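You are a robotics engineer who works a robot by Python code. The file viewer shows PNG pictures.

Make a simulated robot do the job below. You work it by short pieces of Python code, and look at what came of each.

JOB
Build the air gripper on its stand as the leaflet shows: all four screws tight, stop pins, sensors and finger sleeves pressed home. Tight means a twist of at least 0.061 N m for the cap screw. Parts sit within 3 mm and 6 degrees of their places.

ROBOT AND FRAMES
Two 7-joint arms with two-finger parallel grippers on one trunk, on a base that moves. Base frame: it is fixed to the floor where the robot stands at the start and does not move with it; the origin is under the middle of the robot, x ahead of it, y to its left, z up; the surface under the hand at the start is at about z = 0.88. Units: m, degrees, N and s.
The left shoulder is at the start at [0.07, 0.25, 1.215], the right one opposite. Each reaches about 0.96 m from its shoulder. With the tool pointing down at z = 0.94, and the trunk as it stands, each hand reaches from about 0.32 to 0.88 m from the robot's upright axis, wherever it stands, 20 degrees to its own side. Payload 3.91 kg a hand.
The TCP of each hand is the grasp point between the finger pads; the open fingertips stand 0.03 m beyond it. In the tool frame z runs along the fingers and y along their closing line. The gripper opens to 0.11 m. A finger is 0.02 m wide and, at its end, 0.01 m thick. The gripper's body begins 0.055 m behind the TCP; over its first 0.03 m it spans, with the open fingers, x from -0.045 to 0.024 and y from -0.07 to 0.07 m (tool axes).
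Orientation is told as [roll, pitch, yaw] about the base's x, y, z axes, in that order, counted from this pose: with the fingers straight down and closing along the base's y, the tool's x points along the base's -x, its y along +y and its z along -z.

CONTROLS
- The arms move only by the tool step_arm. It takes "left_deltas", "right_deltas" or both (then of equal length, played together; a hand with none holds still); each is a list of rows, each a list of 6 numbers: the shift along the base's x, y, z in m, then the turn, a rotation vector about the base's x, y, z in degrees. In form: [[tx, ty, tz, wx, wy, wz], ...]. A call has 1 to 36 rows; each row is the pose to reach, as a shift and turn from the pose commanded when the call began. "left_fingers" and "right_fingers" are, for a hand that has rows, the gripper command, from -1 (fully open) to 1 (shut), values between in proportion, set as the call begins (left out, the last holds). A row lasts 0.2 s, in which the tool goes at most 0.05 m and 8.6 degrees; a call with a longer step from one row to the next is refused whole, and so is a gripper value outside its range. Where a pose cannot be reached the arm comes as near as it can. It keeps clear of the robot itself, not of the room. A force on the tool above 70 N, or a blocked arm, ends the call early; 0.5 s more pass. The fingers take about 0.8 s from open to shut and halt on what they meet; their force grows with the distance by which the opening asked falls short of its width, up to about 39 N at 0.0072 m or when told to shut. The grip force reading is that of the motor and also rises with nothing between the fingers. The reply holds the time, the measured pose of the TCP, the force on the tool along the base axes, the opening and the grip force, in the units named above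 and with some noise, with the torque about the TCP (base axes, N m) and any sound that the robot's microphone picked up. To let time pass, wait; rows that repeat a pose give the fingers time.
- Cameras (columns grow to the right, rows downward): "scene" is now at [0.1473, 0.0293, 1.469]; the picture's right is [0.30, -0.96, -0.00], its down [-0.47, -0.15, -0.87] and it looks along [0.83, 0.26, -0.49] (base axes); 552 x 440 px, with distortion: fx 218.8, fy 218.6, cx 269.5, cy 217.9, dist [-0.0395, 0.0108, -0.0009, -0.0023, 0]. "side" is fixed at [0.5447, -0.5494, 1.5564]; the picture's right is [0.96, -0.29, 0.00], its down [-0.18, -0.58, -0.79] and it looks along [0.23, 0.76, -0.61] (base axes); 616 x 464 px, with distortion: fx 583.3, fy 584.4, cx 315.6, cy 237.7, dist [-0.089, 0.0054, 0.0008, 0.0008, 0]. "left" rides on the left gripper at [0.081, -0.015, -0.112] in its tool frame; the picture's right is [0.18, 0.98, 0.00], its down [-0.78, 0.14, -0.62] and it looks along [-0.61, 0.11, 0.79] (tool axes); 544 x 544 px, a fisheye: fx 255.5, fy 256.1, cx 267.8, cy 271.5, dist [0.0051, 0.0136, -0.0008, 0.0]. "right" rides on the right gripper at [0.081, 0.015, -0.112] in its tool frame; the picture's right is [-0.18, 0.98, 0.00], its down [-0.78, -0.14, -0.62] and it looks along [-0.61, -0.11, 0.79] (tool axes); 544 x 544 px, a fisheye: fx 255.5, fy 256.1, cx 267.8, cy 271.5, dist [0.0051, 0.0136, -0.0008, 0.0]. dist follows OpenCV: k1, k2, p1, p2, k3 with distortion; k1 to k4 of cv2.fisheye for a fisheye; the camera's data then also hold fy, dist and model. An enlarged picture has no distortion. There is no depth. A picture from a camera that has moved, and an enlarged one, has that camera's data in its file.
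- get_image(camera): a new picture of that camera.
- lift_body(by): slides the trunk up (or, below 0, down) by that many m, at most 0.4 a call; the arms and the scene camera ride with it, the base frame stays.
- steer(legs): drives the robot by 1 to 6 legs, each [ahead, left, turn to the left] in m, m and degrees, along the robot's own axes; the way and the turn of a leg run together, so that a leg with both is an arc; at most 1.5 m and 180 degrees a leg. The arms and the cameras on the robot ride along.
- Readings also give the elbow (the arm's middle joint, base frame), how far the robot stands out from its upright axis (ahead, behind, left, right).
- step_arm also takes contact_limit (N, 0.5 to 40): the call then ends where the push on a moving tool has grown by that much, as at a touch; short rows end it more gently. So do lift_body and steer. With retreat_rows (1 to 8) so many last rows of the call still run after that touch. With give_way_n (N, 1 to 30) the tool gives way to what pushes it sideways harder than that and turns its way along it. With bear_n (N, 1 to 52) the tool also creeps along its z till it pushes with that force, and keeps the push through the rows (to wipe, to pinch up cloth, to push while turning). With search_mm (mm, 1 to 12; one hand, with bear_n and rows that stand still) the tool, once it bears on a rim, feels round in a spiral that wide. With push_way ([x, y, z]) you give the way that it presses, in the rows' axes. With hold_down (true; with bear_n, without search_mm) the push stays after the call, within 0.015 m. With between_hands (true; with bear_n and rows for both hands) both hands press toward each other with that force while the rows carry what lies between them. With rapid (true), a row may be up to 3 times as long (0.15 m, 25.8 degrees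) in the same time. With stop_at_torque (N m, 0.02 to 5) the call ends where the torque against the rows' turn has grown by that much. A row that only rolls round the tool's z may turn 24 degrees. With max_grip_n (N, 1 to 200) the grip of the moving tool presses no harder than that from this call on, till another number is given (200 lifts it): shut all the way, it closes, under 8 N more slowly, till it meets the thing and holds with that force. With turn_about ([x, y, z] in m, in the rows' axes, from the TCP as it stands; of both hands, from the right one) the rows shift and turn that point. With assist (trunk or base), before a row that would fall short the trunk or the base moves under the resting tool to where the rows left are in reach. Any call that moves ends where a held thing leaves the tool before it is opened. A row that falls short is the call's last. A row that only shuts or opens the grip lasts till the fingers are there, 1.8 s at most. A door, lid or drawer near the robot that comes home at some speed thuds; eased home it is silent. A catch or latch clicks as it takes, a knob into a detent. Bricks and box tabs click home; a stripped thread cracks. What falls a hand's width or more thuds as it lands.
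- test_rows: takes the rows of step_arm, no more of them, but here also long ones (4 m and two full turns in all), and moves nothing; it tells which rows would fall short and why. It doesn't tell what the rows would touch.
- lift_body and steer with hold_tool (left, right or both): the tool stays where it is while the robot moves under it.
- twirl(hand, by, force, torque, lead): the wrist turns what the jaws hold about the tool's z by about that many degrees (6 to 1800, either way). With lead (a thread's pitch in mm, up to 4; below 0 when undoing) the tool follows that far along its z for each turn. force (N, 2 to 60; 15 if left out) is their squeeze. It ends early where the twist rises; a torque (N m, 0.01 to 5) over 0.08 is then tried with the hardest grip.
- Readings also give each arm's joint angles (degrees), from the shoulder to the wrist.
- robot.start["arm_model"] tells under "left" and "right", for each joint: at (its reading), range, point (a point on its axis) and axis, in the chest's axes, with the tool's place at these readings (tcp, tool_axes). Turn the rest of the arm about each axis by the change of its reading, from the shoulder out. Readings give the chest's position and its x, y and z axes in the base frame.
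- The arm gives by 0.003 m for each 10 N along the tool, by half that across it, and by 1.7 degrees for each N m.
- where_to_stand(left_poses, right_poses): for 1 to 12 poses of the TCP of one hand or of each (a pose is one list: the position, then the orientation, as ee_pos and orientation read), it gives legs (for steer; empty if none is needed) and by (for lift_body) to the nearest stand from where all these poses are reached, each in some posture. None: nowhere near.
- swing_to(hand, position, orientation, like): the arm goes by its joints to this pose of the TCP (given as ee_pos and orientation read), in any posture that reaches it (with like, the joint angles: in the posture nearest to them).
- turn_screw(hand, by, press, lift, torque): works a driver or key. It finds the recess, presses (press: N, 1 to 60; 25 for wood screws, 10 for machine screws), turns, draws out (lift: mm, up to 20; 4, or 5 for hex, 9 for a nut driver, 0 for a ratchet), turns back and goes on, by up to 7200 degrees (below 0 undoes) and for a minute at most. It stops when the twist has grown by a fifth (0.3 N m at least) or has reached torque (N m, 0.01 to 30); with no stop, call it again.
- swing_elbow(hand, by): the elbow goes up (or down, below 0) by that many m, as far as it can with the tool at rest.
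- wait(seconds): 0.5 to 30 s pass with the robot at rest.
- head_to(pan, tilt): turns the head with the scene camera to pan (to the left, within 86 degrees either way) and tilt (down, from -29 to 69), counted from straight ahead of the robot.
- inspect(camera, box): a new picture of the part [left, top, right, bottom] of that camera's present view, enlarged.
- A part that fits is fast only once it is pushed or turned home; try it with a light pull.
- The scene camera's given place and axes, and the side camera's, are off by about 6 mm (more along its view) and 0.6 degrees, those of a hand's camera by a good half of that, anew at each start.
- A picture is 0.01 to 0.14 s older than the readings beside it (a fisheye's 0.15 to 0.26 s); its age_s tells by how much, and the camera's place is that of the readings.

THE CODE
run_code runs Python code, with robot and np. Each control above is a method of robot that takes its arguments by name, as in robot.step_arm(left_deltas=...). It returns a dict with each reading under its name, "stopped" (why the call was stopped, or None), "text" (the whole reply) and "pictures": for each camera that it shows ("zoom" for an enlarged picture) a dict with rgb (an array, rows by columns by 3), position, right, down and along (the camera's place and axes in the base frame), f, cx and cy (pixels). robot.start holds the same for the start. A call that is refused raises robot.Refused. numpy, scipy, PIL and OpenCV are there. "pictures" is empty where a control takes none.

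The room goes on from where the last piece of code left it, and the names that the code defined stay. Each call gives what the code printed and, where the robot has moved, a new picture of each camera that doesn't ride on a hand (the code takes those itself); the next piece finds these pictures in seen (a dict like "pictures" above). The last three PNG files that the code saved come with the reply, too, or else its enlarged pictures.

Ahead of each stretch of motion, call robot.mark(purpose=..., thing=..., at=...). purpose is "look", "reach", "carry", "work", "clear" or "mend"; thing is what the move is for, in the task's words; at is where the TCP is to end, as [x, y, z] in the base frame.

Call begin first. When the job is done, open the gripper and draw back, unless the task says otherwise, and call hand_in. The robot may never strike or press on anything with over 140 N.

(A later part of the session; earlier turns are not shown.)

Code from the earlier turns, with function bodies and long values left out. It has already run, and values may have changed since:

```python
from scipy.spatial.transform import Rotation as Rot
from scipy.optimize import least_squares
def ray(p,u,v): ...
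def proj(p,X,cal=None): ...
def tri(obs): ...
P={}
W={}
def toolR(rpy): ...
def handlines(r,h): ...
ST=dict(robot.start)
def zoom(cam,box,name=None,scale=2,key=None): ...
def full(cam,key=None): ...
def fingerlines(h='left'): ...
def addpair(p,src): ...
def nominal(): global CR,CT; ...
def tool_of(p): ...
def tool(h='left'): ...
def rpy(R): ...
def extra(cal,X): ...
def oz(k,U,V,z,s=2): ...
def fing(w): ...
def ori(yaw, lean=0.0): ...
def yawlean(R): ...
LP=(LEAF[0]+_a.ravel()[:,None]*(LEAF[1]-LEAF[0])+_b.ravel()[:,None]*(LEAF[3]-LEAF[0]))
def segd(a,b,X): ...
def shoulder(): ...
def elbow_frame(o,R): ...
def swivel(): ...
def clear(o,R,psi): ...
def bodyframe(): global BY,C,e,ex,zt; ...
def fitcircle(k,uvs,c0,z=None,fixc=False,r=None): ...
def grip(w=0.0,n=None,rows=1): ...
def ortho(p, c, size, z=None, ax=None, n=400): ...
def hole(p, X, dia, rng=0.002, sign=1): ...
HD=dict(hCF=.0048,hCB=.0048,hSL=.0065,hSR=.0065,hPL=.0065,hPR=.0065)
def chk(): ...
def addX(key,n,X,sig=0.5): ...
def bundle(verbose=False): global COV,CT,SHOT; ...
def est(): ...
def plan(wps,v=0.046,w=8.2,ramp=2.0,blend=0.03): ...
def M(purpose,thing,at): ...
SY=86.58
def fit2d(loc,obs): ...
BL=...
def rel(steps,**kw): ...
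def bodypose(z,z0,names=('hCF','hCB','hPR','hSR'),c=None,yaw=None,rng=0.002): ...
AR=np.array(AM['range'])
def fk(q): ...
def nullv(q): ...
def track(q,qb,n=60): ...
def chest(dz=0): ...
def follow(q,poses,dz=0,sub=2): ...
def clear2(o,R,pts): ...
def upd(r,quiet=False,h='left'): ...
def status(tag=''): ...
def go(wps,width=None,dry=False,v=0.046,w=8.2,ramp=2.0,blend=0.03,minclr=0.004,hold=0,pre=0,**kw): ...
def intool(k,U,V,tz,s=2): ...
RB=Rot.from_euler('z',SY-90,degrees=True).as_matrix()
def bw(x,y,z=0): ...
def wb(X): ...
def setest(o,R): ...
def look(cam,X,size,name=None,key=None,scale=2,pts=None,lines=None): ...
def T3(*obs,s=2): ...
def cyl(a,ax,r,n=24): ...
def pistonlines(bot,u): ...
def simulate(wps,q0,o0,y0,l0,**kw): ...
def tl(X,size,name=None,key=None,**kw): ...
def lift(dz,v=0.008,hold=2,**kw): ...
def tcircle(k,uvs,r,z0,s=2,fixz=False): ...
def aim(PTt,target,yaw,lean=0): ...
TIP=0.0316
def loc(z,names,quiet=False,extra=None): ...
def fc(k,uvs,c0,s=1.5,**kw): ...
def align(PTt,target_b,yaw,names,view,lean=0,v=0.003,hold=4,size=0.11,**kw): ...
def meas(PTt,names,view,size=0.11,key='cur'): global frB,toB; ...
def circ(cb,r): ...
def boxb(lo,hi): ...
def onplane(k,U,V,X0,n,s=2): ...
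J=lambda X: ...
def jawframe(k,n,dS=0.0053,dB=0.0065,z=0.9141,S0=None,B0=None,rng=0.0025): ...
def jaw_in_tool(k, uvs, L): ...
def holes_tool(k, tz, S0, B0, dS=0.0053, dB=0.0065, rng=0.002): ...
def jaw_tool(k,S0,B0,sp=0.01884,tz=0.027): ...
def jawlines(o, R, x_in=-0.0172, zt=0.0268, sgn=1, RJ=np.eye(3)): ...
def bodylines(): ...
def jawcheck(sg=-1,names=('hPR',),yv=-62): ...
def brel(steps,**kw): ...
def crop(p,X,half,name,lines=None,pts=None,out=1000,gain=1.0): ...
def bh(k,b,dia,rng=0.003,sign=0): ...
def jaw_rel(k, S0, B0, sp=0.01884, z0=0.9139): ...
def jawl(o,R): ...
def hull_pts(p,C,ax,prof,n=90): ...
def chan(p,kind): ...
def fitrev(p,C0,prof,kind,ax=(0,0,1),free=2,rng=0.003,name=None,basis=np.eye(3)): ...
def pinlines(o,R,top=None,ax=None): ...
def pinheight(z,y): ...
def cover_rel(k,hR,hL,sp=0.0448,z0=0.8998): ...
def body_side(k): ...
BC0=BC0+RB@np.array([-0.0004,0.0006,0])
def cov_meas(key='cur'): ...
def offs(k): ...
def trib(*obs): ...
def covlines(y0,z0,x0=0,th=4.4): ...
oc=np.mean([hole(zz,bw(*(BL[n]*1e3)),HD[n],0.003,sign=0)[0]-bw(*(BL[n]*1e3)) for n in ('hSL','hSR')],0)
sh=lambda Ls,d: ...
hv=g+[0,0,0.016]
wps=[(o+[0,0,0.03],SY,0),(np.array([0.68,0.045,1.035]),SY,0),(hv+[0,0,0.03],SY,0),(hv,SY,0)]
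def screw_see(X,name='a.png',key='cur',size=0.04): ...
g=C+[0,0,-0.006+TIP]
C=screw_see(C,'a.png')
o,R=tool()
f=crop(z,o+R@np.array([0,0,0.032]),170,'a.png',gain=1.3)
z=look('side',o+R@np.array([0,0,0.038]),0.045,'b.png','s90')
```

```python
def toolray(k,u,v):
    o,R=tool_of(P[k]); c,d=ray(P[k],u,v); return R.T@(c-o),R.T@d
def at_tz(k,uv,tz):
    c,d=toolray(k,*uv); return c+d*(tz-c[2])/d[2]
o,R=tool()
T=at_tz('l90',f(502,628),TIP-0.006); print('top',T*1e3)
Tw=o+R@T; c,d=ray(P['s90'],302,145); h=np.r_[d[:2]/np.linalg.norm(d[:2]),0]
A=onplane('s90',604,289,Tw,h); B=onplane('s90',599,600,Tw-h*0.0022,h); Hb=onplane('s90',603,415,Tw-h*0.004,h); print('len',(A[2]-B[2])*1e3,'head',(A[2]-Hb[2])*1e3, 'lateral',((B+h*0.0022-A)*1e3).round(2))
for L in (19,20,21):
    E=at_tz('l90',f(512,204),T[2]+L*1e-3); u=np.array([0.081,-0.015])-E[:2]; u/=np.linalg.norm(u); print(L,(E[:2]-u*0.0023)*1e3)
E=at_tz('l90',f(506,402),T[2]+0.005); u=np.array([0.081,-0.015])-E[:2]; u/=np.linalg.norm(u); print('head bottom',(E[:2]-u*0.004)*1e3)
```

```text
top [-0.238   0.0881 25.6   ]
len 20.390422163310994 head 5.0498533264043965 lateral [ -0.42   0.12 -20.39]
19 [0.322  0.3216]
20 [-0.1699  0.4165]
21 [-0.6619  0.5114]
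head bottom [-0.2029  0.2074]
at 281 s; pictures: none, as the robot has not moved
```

```python
PT=np.array([-0.0002,0.0004,0.0456]); ST_TOP=np.array([-0.00024,0.0001,0.0256])
def scrlines(o,R):
    ax=(ST_TOP-PT)/np.linalg.norm(ST_TOP-PT)
    return [cyl(o+R@(ST_TOP+ax*h),R@ax,r,32) for r,h in [(0.0027,0),(0.004,-0.005),(0.0023,-0.020)]]
tg=aim(PT,bw(-22.2,0.1,10),SY)
M('carry','cap screw',tg)
wps=[(np.array([0.70,0.05,1.02]),SY,0),(np.array([0.63,0.025,1.048]),SY,0),(tg+[0.012,0,0.009],SY,0),(tg,SY,0)]
go(wps,v=0.022,ramp=3,blend=[0.03,0.03,0.008],hold=5)
z=look('left',bw(-5,-3,0),0.13,'a.png','l91',pts={n:bw(*(BL[n]*1e3)) for n in BL},lines=scrlines(*tool()))
z=look('side',bw(-22,0,12),0.06,'b.png','s91',lines=scrlines(*tool()))
```

```text
t 284.8  | pos [0.5444 0.0171 1.0353] F [0.5, -0.4, -0.3] mean [0.08, 0.14, -0.04] T [-0.02, -0.04, 0.0] w 0.007 g 27.9
  tool [0.5467 0.0167 1.0344] tipz 1.0044 yaw 86.38 lean 0.10 side -0.08 clr [0.077 0.073 0.345] J [  89   46 -117  126 -108   69   10]
   miss mm [-0.84  0.32 -0.56]
at 285 s; pictures: scene, side, a.png, b.png
```

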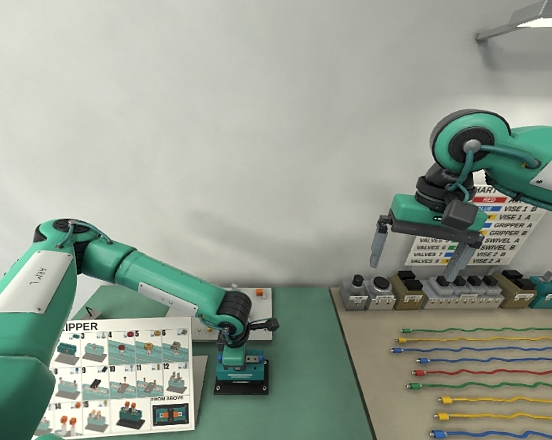

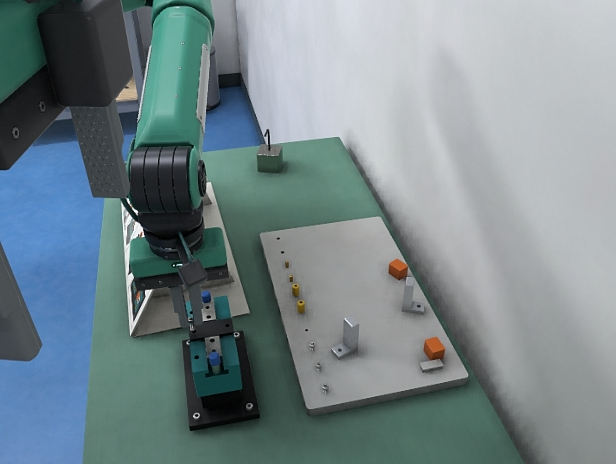

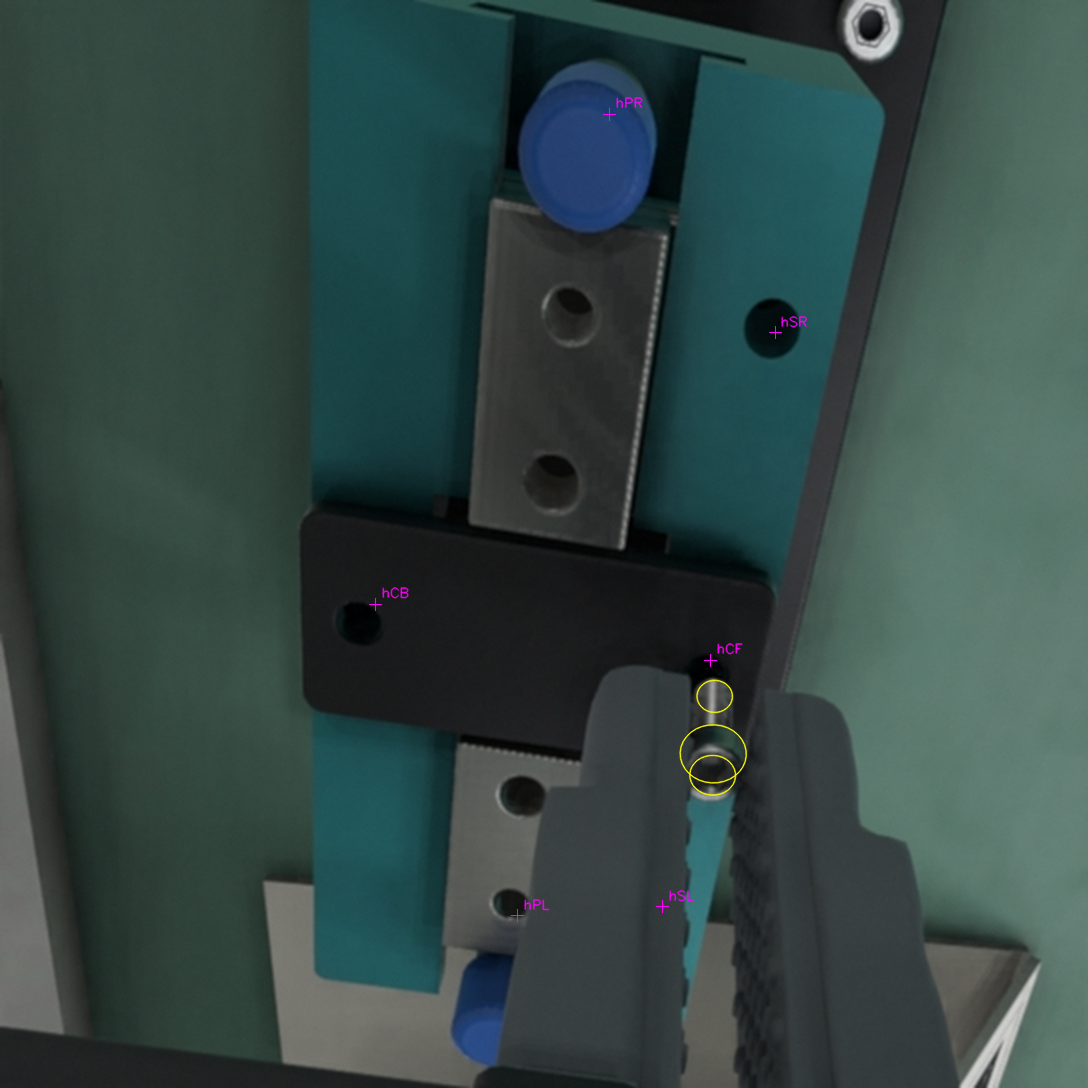

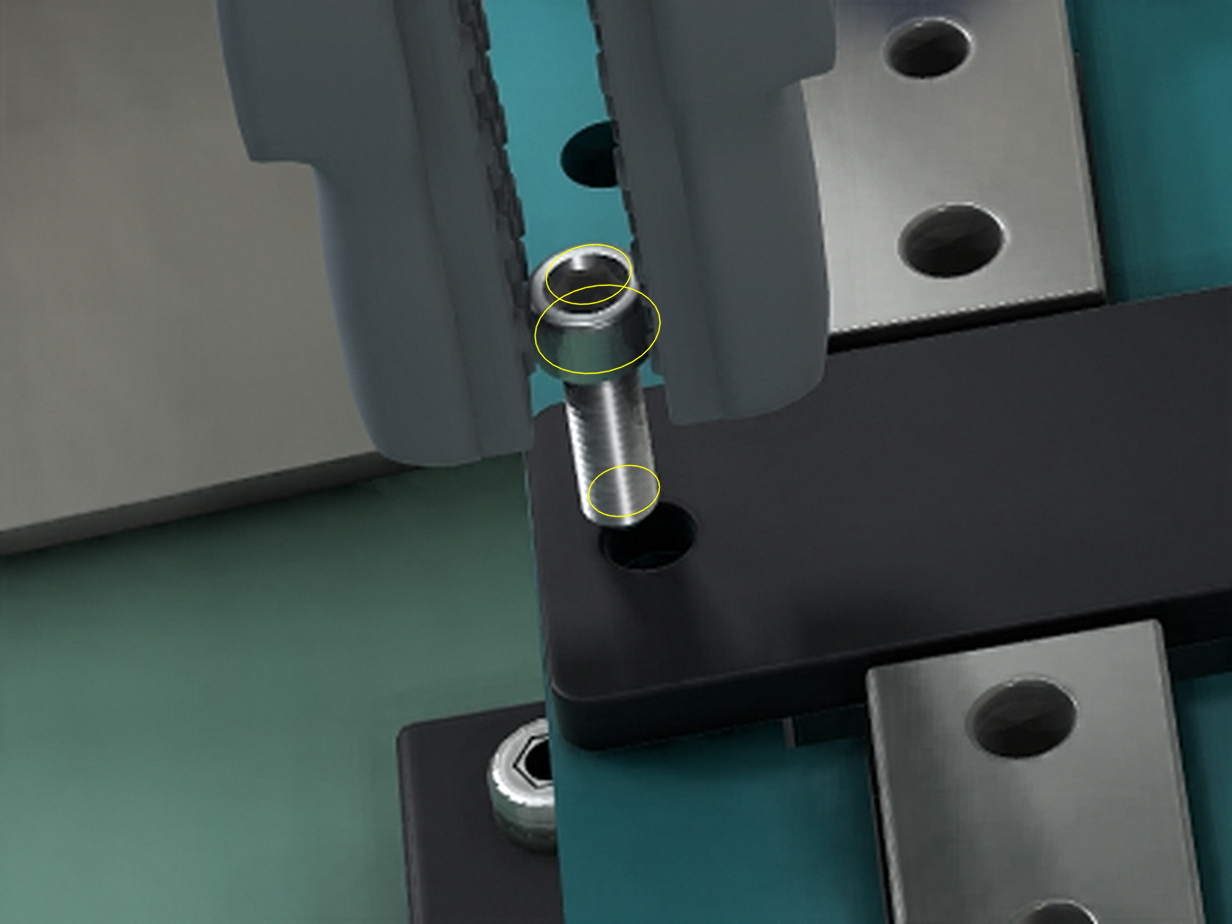

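```python
def loc(z,names,quiet=False,extra=None):
    ob=[]
    for n in names:
        X0=bw(*(BL[n]*1e3)); X,d,sc=hole(z,X0,HD[n],rng=0.0025,sign=1 if n[0]=='h' else 0)
        if abs(d-HD[n])>0.0005 or sc<3.2: print('  skip',n,round(d*1e3,2),round(sc,1)); continue
        ob.append((n,ray(z,*proj(z,X)[0])))
    def f(x):
        Rz=Rot.from_euler('z',x[3],degrees=True).as_matrix(); out=[]
        for n,(c,d) in ob:
            Y=BC0+x[:3]*1e-3+Rz@RB@BL[n]; out+=list(((c+d*(Y[2]-c[2])/d[2])-Y)[:2]*1e3/(0.06 if n[0]=='h' else 0.1))
        return np.r_[out,(x[2]-0.0)/0.6,(x[3]-0.03)/0.12,x[:2]/5]
    q=least_squares(f,np.zeros(4)); x=q.x; c=BC0+x[:3]*1e-3; Rz=Rot.from_euler('z',-x[3],degrees=True).as_matrix()
    o,R=tool_of(z); o2=BC0+Rz@(o-c); R2=Rz@R; setest(o2,R2)
    if not quiet: print('loc: n',len(ob),'seen off',x.round(2),'res %.2f'%(np.abs(np.r_[0,q.fun[:-4]]).max()*0.08),'| tips in body',wb(o2+TIP*R2[:,2]).round(2),'yaw %.2f lean %.2f'%yawlean(R2))
    return o2,R2,(lambda X: wb(BC0+Rz@(np.array(X)-c)),lambda b: c+Rz.T@RB@(np.array(b)*1e-3))
LM={'jRs':((0,-40.5,4.7),.0056),'jRb':((0,-21.6,4.7),.0068),'jLs':((0,42.2,4.7),.0056),'jLb':((0,23.2,4.7),.0068),'cB':((23,0.8,5),.006),'cF':((-22,0.3,5),.006)}
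def planar(k,LM):
    # offset and turn of the picture's frame from the two sensor holes
    A=np.array([bh(k,BL[n]*1e3,HD[n])[0][:2] for n in ('hSL','hSR')]); B=np.array([BL[n][:2]*1e3 for n in ('hSL','hSR')])
    S=((B[0]-B[1])@[1,1j])/((A[0]-A[1])@[1,1j]); out={}
    for n,(b,d) in LM.items():
        X,dd,s=bh(k,np.array(b)+np.r_[A.mean(0)-B.mean(0),0],d,rng=0.002); q=((X[:2]-A.mean(0))@[1,1j])*S+B.mean(0)@[1,1j]; out[n]=np.array([q.real,q.imag,dd])
    print(k,'scale %.4f'%abs(S),{n:v.round(2).tolist() for n,v in out.items()}); return out
rs=[planar(k,LM) for k in ('l87','s89','c89')]
for n,(b,d) in LM.items():
    m=np.mean([r_[n] for r_ in rs],0); BL[n]=np.r_[m[:2],b[2]]*1e-3; HD[n]=rs[0][n][2]*1e-3
setest(*tool())
b=meas(PT,('hSR','jRs','jRb','cB','jLb'),(-5,-3,0),size=0.13)
```

```text
l87 scale 1.0025 {'jRs': [0.3, -40.49, 5.77], 'jRb': [0.31, -21.52, 6.8], 'jLs': [-0.16, 42.04, 5.4], 'jLb': [-0.25, 23.09, 6.69], 'cB': [22.83, 0.82, 6.02], 'cF': [-21.96, 0.3, 6.0]}
s89 scale 0.9967 {'jRs': [0.27, -40.33, 5.69], 'jRb': [0.25, -21.39, 6.9], 'jLs': [-0.15, 42.06, 5.57], 'jLb': [-0.23, 23.13, 6.84], 'cB': [22.87, 0.74, 6.05], 'cF': [-22.07, 0.25, 6.2]}
c89 scale 0.9964 {'jRs': [0.44, -40.59, 5.51], 'jRb': [0.48, -21.61, 6.63], 'jLs': [-0.01, 41.93, 5.47], 'jLb': [-0.04, 22.96, 6.63], 'cB': [22.91, 0.74, 5.96], 'cF': [-21.98, 0.32, 5.99]}
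loc: n 5 seen off [ 0.54 -0.51  0.75  0.08] res 0.27 | tips in body [-23.18   0.73  22.69] yaw 86.30 lean 0.10
   PART at [-23.56   0.96   8.69]
at 285 s; pictures: 865_zoom.png
```

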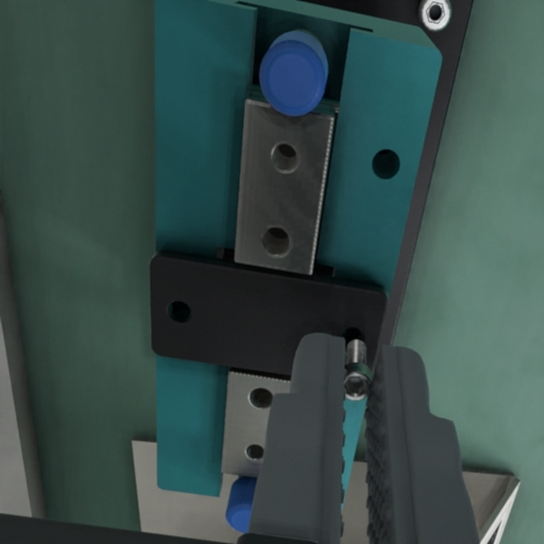

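```python
NF=('hSR','jRs','jRb','cB','jLb')
M('carry','cap screw',aim(PT,bw(-22.15,0.15,6.2),SY))
b=align(PT,(-22.15,0.15,6.3),SY,NF,(-5,-3,0),v=0.003,hold=5,size=0.13)
z=look('side',bw(-22,0,10),0.04,'b.png','s92',lines=scrlines(*est()))
```

```text
t 286.5  | pos [0.5475 0.0177 1.0317] F [-0.6, 0.3, -0.1] mean [-0.06, 0.29, -0.33] T [-0.02, -0.02, -0.02] w 0.007 g 27.9
  tool [0.5468 0.0159 1.0311] tipz 1.0011 yaw 86.39 lean 0.15 side 0.02 clr [0.075 0.073 0.345] J [  89   46 -117  126 -108   68   10]
   miss mm [-0.8  -0.51 -0.16]
loc: n 5 seen off [-0.78 -0.61  0.13  0.03] res 0.28 | tips in body [-21.78   0.15  20.02] yaw 86.37 lean 0.15
   PART at [-22.18   0.38   6.02]
at 287 s; pictures: scene, side, b.png
```

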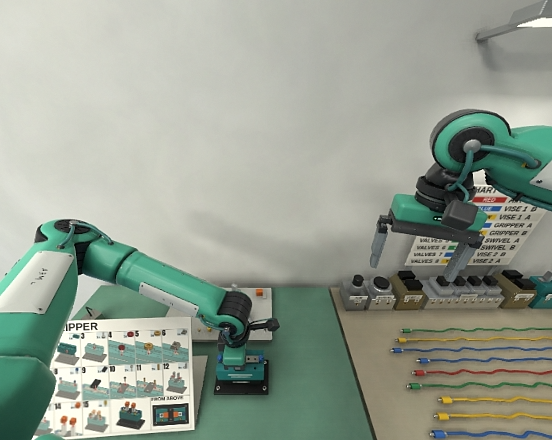

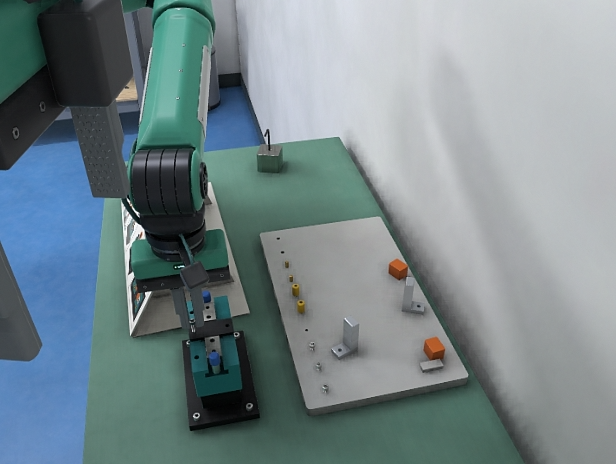

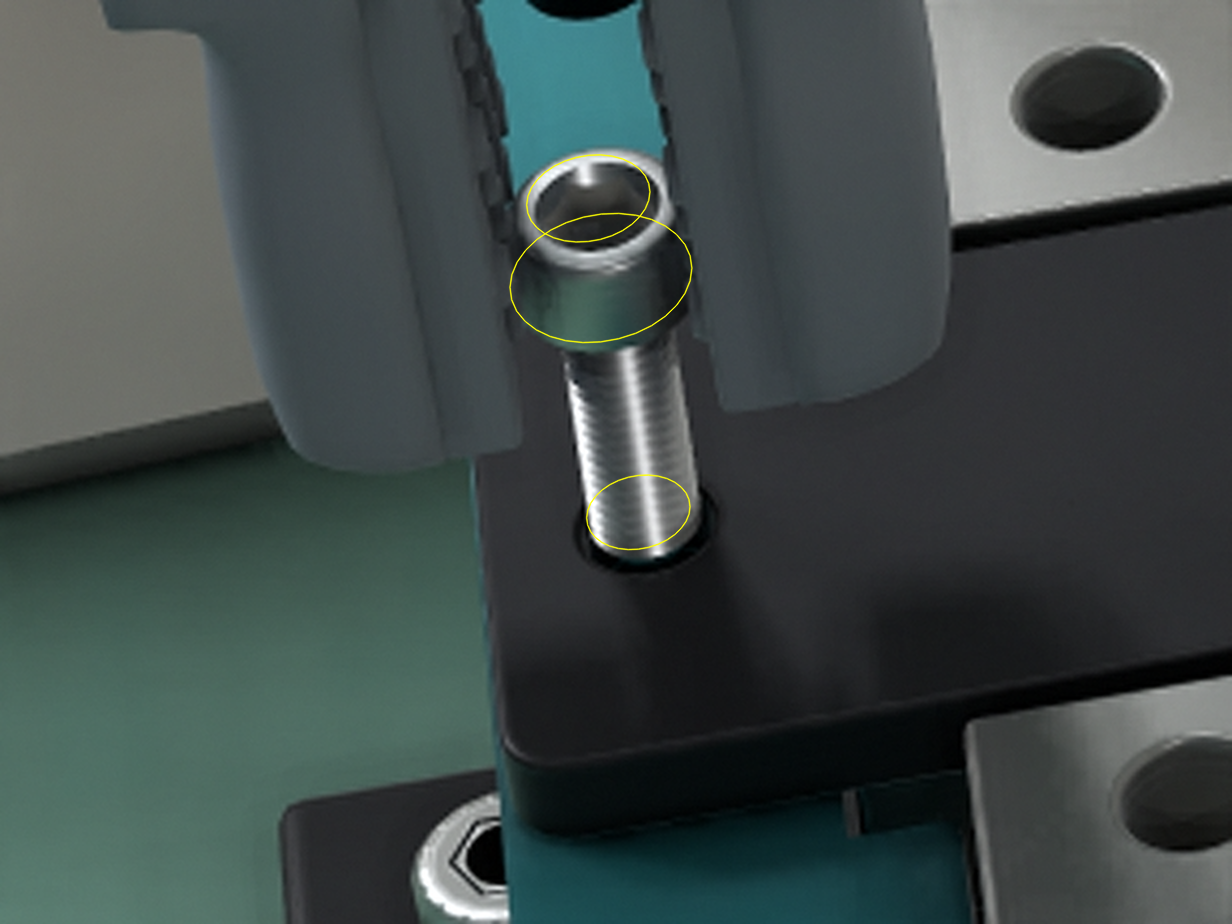

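```python
M('carry','cap screw',aim(PT,bw(-22.4,0,-2),SY))
r=brel([[-0.1,-0.2,-d] for d in (1,2.5,4,5.5,7,8.5,10,11.5,13,14)],contact_limit=4)
upd(robot.wait(seconds=0.5))
b=meas(PT,NF,(-5,-3,0),size=0.13)
z=look('side',bw(-22,0,10),0.04,'b.png','s93',lines=scrlines(*est()))
```

```text
t 289.0 STOP stopped in row 10 (left hand): the force on the tool changed by as much as was asked; the commanded pose now l | pos [0.547  0.0158 1.0217] F [-0.6, 0.4, -0.2] mean None T [-0.02, -0.02, 0.01] w 0.0069 g 27.8
  tool [0.5472 0.0153 1.0211] tipz 0.9911 yaw 86.97 lean 0.06 side 0.15 clr [0.066 0.073 0.344] J [  87   46 -117  125 -109   68   11]
t 289.5  | pos [0.547  0.0158 1.0217] F [-1.3, -1.9, -0.9] mean [-0.76, -0.98, -0.74] T [-0.1, 0.01, 0.0] w 0.0069 g 27.8
loc: n 5 seen off [ 0.2  -0.31  0.8  -0.01] res 0.28 | tips in body [-22.42  -0.8    9.24] yaw 86.93 lean -0.01
   PART at [-22.86  -0.61  -4.75]
at 290 s; pictures: scene, side, b.png
```

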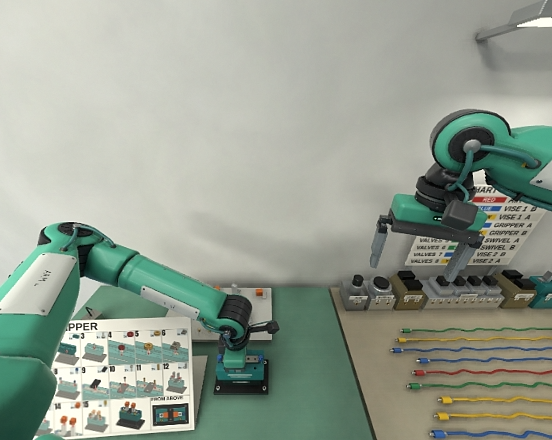

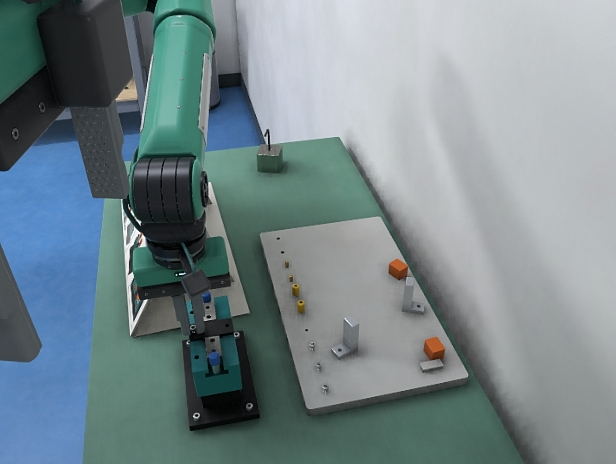

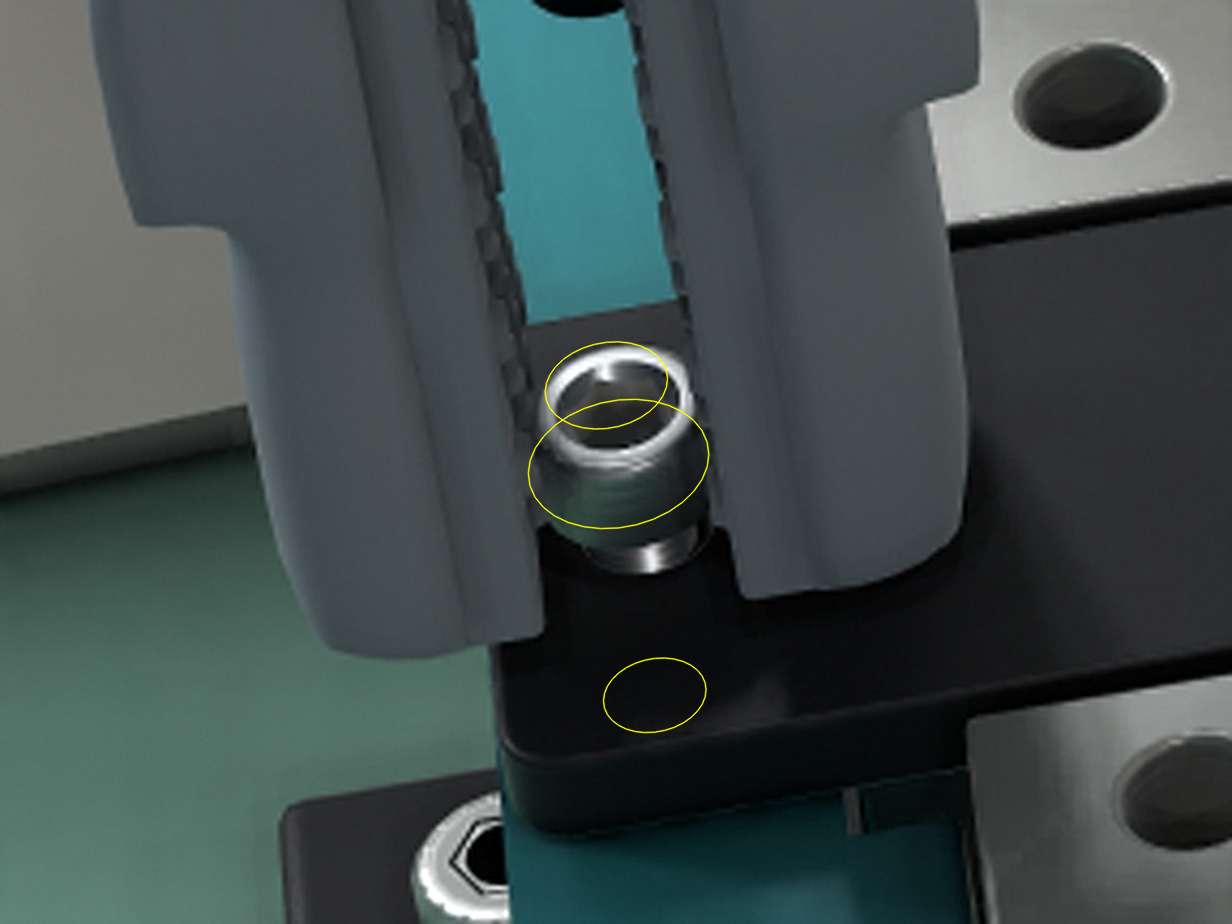

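```python
def head_side(b_xy,z0,key='cur',name='b.png',size=0.04):
    z=look('side',bw(*b_xy,z0),size,None,key); X,d,s=hole(z,bw(*b_xy,z0),0.0054,0.003,sign=1)
    c,dd=ray(z,*proj(z,X)[0]); n=RB[:,1]; Y=c+dd*((bw(*b_xy,0)-c)@n)/(dd@n)
    crop(z,Y,170,name,lines=[cyl(Y,[0,0,1],0.0027),cyl(Y-[0,0,0.005],[0,0,1],0.004)],gain=1.3); print('head top (side)',wb(Y).round(2),'d %.2f s %.1f'%(d*1e3,s)); return wb(Y)
h0=head_side((-22.4,0.1),14.5)
M('work','cap screw',tool()[0])
r=robot.twirl(hand='left',by=360,force=15,lead=0.5); upd(r); status(); print(r['text'][-600:])
h1=head_side((-22.4,0.1),13.7)
z=tl([0,0,0.03],0.06,'a.png','l94')
```

```text
head top (side) [-22.23   0.1   13.2 ] d 5.51 s 18.1
t 313.4  | pos [0.5469 0.0157 1.0213] F [0.2, 0.6, 0.2] mean [-0.16, 0.1, -0.07] T [0.02, -0.02, 0.0] w 0.0139 g 0.0
   > fingers rolled: 360.0
   > strokes: 4
  tool [0.5479 0.0145 1.0199] tipz 0.9899 yaw 86.39 lean 0.31 side -0.29 clr [0.048 0.074 0.344] J [  68   49  -95  125 -115   81    5]
[-0.1, 0.1, -20.2]
right_ft_force: [0.8, -0.1, -0.8]
right_mean force: [0.02, -0.09, -0.08]
right_torque: [0.05, -0.02, -0.02]
right_width: 0.11
right_grip_force: 0.0
right_joint angles: [113.0, 37.1, -83.9, 109.4, -65.7, 102.1, -104.0]
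right_elbow: [0.2718, -0.5891, 1.5132]
trunk travel left (down, up): [-0.817, 0.123]
robot x, y, heading: [0.0832, -0.0153, -20.4]
stands out: [0.532, 0.29, 0.612, 0.546]
chest position: [0.089, -0.0161, 1.3828]
chest axes: [[0.938, -0.3465, -0.0036], [0.3465, 0.9381, -0.0003], [0.0035, -0.001, 1.0]]
head pan, tilt: [17.2, 29.3]
fingers rolled: 360.0
strokes: 4
head top (side) [-22.16   0.1   12.39] d 5.36 s 8.3
at 313 s; pictures: scene, side, b.png, a.png
```

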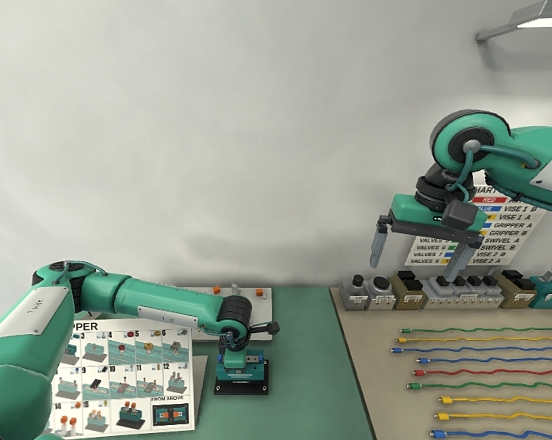

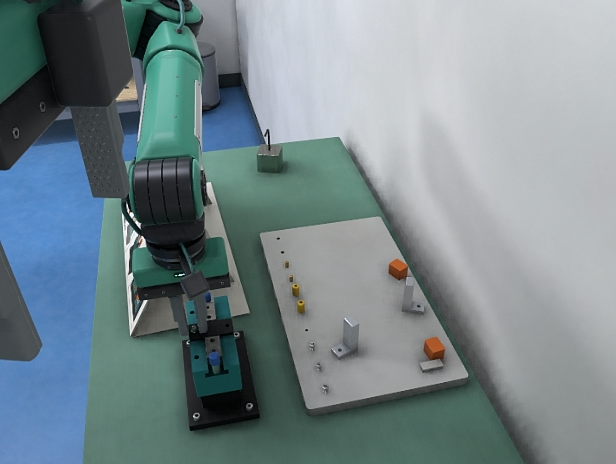

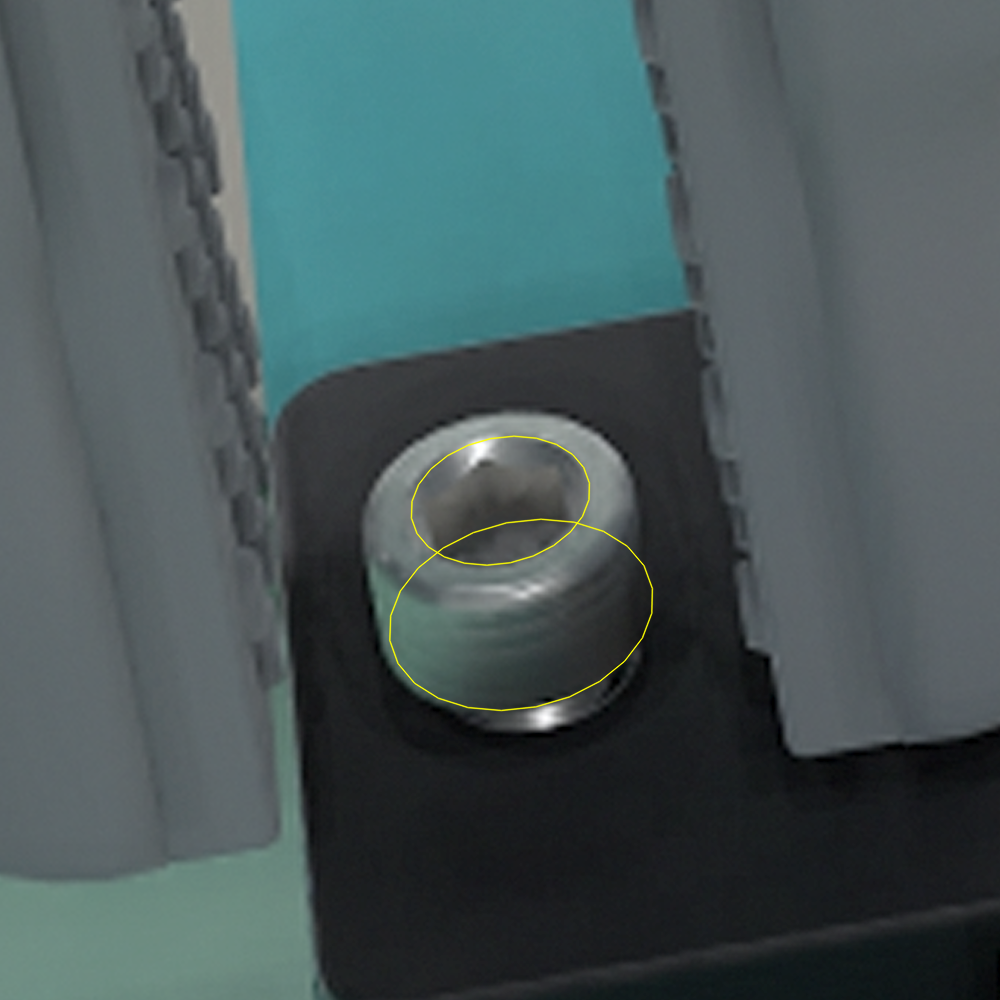

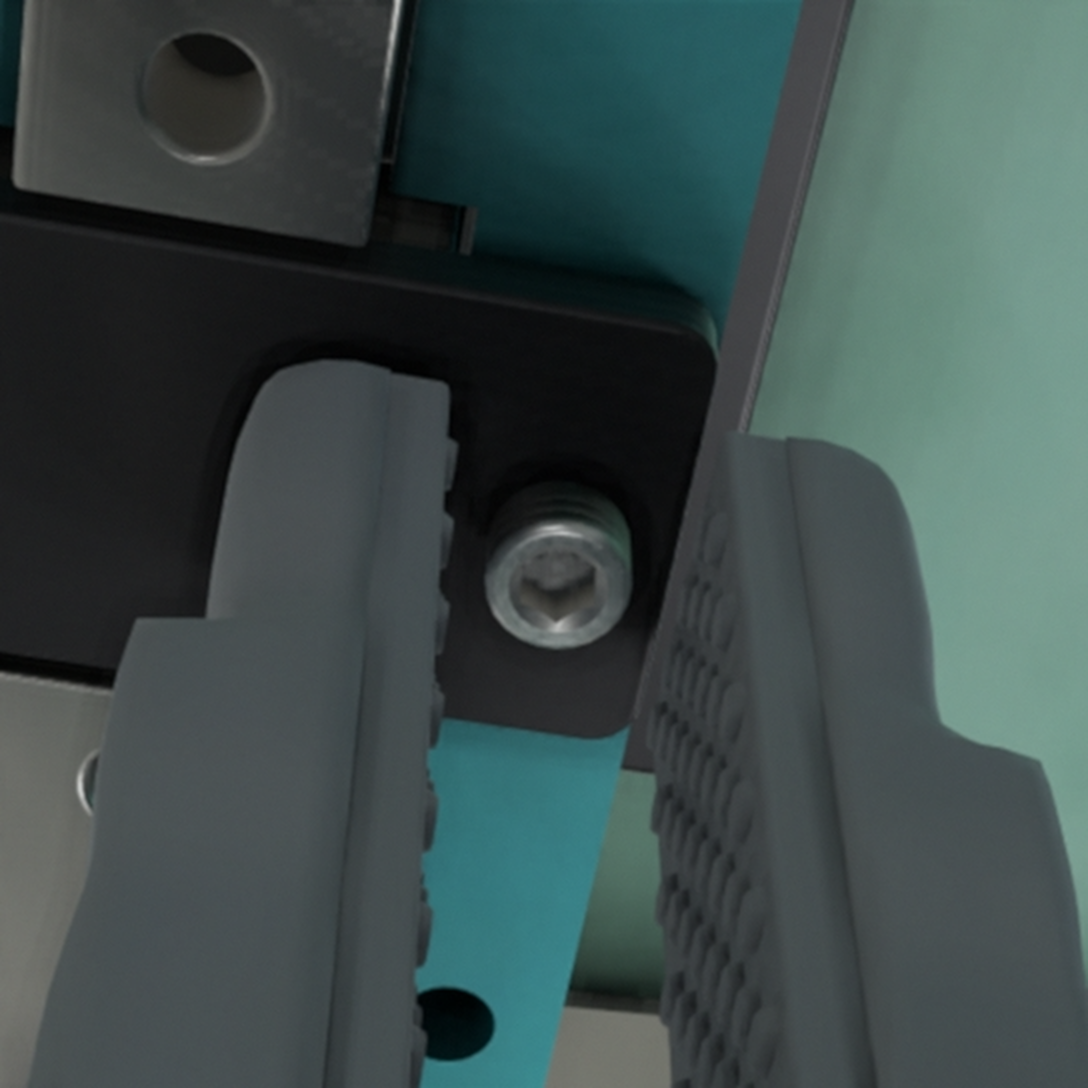

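```python
print(ST['left_elbow'],ST['left_joint angles']); print(AR)
o,R=tool(); pts=follow(ST['left_joint angles'],[(o,R)],sub=0)[0][1]; print(np.array(pts).round(3))
sh_,el,wr=pts[1],pts[3],pts[5]; axw=(wr-sh_)/np.linalg.norm(wr-sh_)
for a in range(-60,61,10):
    e=sh_+Rot.from_rotvec(axw*np.radians(a)).apply(el-sh_); print(a,e.round(3),round(min(segd(e,wr,LP)-0.05,segd(sh_,e,LP)-0.06),3))
look('side',[0.58,0.22,1.2],0.45,'a.png')
```

```text
[0.5772, 0.3798, 1.2798] [68.4, 49.3, -95.1, 125.0, -114.6, 81.2, 5.1]
[[ -66.  170.]
 [ -23.  147.]
 [-147.  147.]
 [   2.  144.]
 [-164.  164.]
 [-115.  115.]
 [-172.  172.]]
[[0.215 0.122 1.379]
 [0.241 0.193 1.379]
 [0.341 0.253 1.351]
 [0.582 0.377 1.276]
 [0.583 0.259 1.25 ]
 [0.546 0.014 1.21 ]
 [0.547 0.014 1.155]]
-60 [0.39  0.291 1.021] 0.046
-50 [0.426 0.326 1.05 ] 0.039
-40 [0.462 0.353 1.086] 0.03
-30 [0.497 0.372 1.128] 0.022
-20 [0.529 0.382 1.175] 0.017
-10 [0.558 0.384 1.225] 0.032
0 [0.582 0.377 1.276] 0.048
10 [0.602 0.36  1.328] 0.059
20 [0.615 0.336 1.379] 0.071
30 [0.623 0.304 1.426] 0.081
40 [0.625 0.266 1.469] 0.09
50 [0.62  0.223 1.507] 0.095
60 [0.609 0.175 1.538] 0.097
at 313 s; pictures: a.png
```

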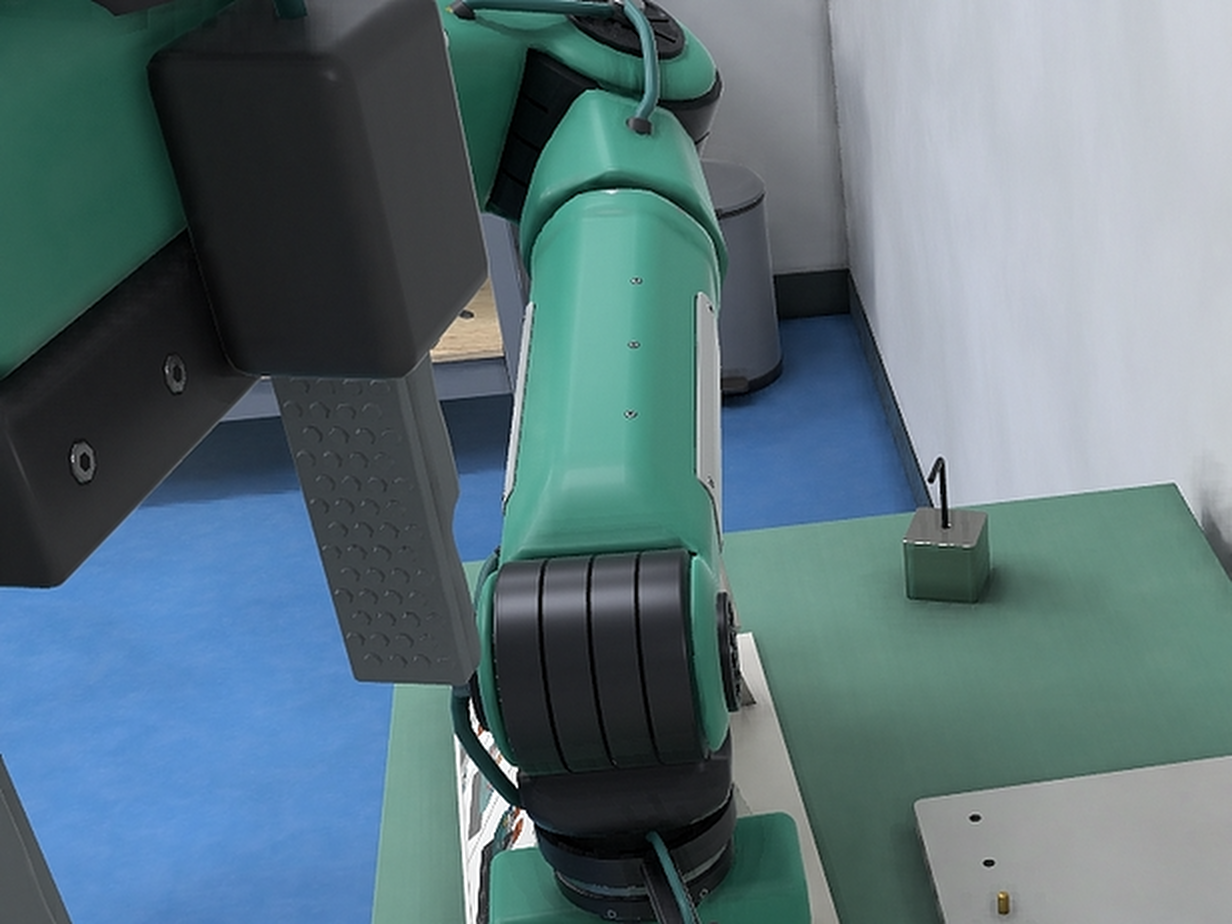

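```python
M('work','cap screw',tool()[0])
r=robot.swing_elbow(hand='left',by=0.11); upd(r); status(); print(ST['left_elbow'])
def rollrows(deg,step=22):
    n=int(np.ceil(abs(deg)/step))+1; t=np.arange(n)+.5; v=np.minimum(1,np.minimum(t,n-t)/1.0); u=np.cumsum(v)/v.sum()
    return [[0,0,0,0,0,float(deg*a)] for a in u]
print(np.round(np.array(rollrows(-86))[:,5],1),np.round(np.array(rollrows(175))[:,5],1))
print(robot.test_rows(left_deltas=rollrows(-86))['text'])
def centre_on(X,name='a.png'):
    z=look('left',X,0.04,None,'cur'); C,d,s=hole(z,X,0.0054,0.003,sign=1); o,R=tool()
    crop(z,C,150,name,lines=[cyl(C,[0,0,1],0.0027)],gain=1.3); e=(C-o-TIP*R[:,2])*1e3; print('head - tips',e.round(2),'d %.2f s %.1f'%(d*1e3,s)); return e
e=centre_on(bw(-22.4,0,12.4))
b=meas([0,0,TIP],('hSR','jRs','jRb','jLb'),(-5,-3,0),size=0.13)
z=look('side',bw(-22,0,10),0.05,'b.png','s95',lines=fingerlines())
```

```text
t 314.9  | pos [0.5468 0.0157 1.0215] F [0.6, -0.1, 0.3] mean None T [-0.01, -0.01, 0.03] w 0.0139 g 0.0
  tool [0.5478 0.0144 1.0201] tipz 0.9901 yaw 86.40 lean 0.30 side -0.32 clr [0.074 0.074 0.344] J [  94   42 -126  125 -108   62   13]
[0.6119, 0.3292, 1.3904]
[-10.8 -32.2 -53.8 -75.2 -86. ] [ 10.9  32.8  54.7  76.6  98.4 120.3 142.2 164.1 175. ]
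every row is in reach
head - tips [-0.45  1.36  3.33] d 5.54 s 12.3
  skip jLb 6.01 3.0
loc: n 3 seen off [ 0.74 -0.82  1.02  0.03] res 0.21 | tips in body [-21.99  -1.04   8.05] yaw 86.37 lean 0.30
   PART at [-21.99  -1.04   8.05]
at 315 s; pictures: scene, side, a.png, b.png
```

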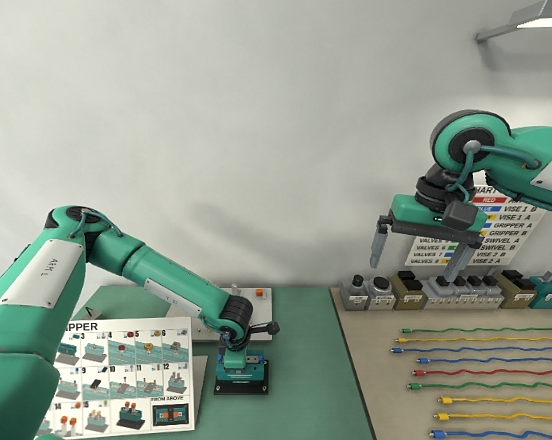

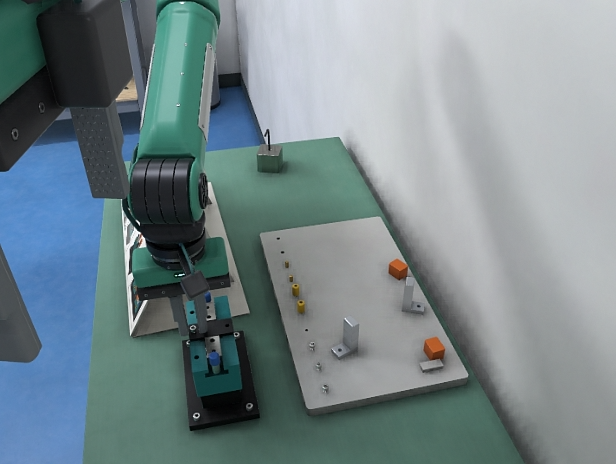

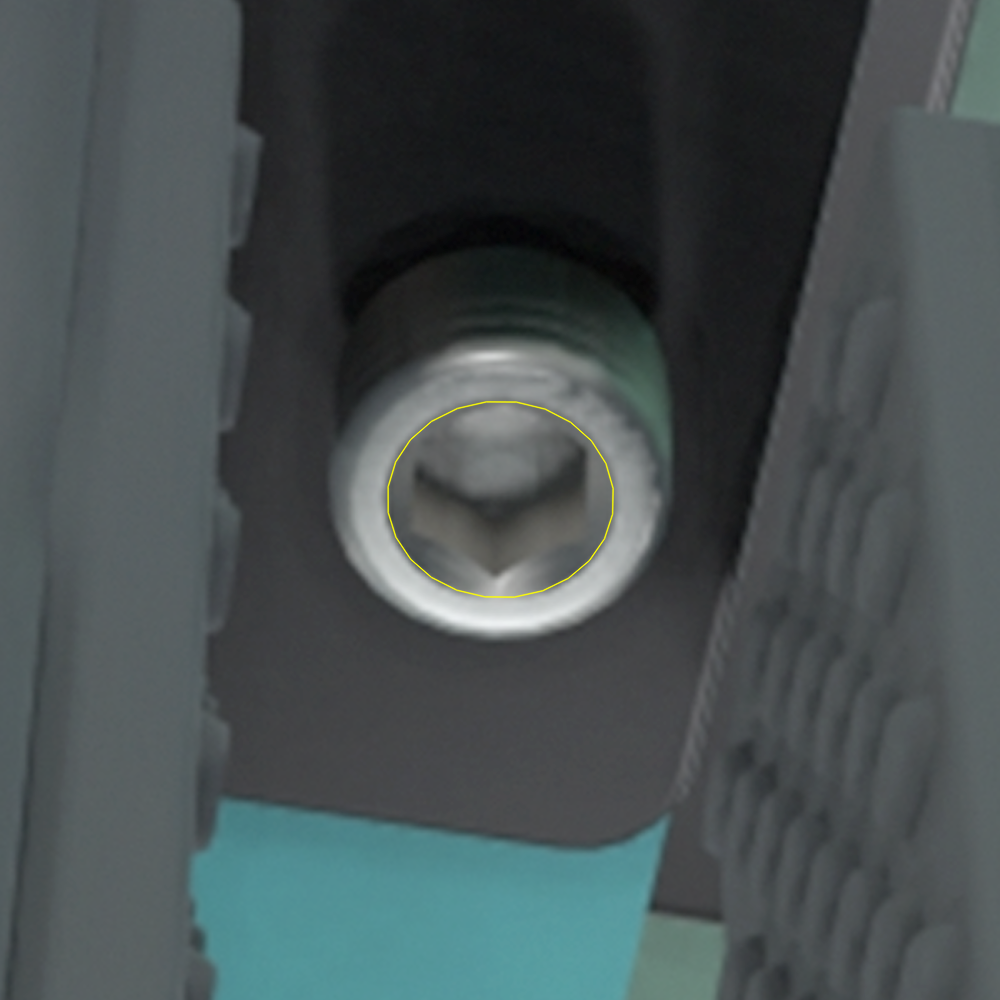

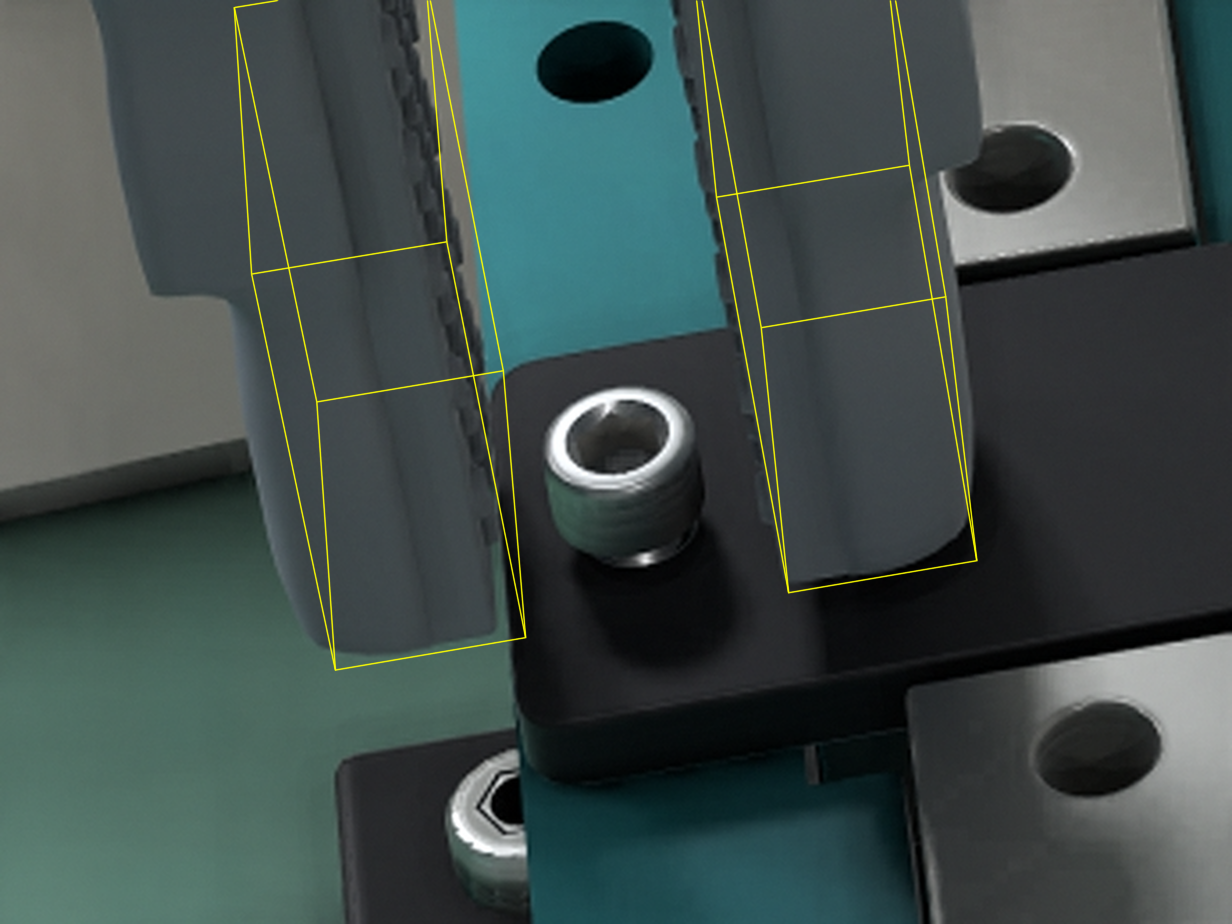

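```python
print('back hole',bh(look('side',bw(22,0,5),0.04,None,'cur') and 'cur',(22.8,0.7,5),.006,rng=0.002))
o,R=tool()
g=W['s3']+[0,0,-0.006+TIP]; hv=g+[0,0,0.010]
M('reach','cap screw',g)
wps=[(o+[0,0,0.022],SY,0),(np.array([0.67,0.017,1.04]),SY,0),(hv+[0,0,0.03],SY,0),(hv,SY,0)]
go(wps,blend=[0.008,0.04,0.02],ramp=3,hold=5,width=0.017)
C=screw_see(W['s3'])
z=look('side',bw(0,0,5),0.09,'b.png','s96')
print('back hole',bh('s96',(22.8,0.7,5),.006,rng=0.002),bh('s96',(-22.4,-41.9,0),.0065),bh('s96',(-22.4,41.9,0),.0065))
z=look('scene',bw(-22,0,8),0.05,'c.png','c96',lines=[cyl(bw(-22.4,0,12.4)+oc,[0,0,1],0.0027),cyl(bw(-22.4,0,7.4)+oc,[0,0,1],0.004)])
```

```text
back hole (array([23.17,  0.79,  5.  ]), np.float64(5.85), np.float64(6.8))
t 317.8  | pos [0.7126 0.0179 0.9441] F [0.0, -0.2, -0.2] mean [0.24, -0.21, 0.1] T [0.03, 0.01, -0.01] w 0.017 g 0.0
  tool [0.7135 0.0164 0.9441] tipz 0.9141 yaw 86.64 lean -0.07 side -0.14 clr [0.056 0.106 0.178] J [  86   39 -123   93  -96   54  -16]
   miss mm [ 0.01 -1.02  1.8 ]
screw [0.714  0.0175 0.9067] d 5.53 s 10.5 top - tips [ 0.46  1.19 -5.8 ]
back hole (array([23.03,  0.92,  5.  ]), np.float64(6.07), np.float64(7.5)) (array([-22.36, -41.88,   0.  ]), np.float64(6.54), np.float64(12.5)) (array([-22.32,  42.26,   0.  ]), np.float64(6.53), np.float64(12.3))
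at 318 s; pictures: scene, side, a.png, b.png, c.png
```

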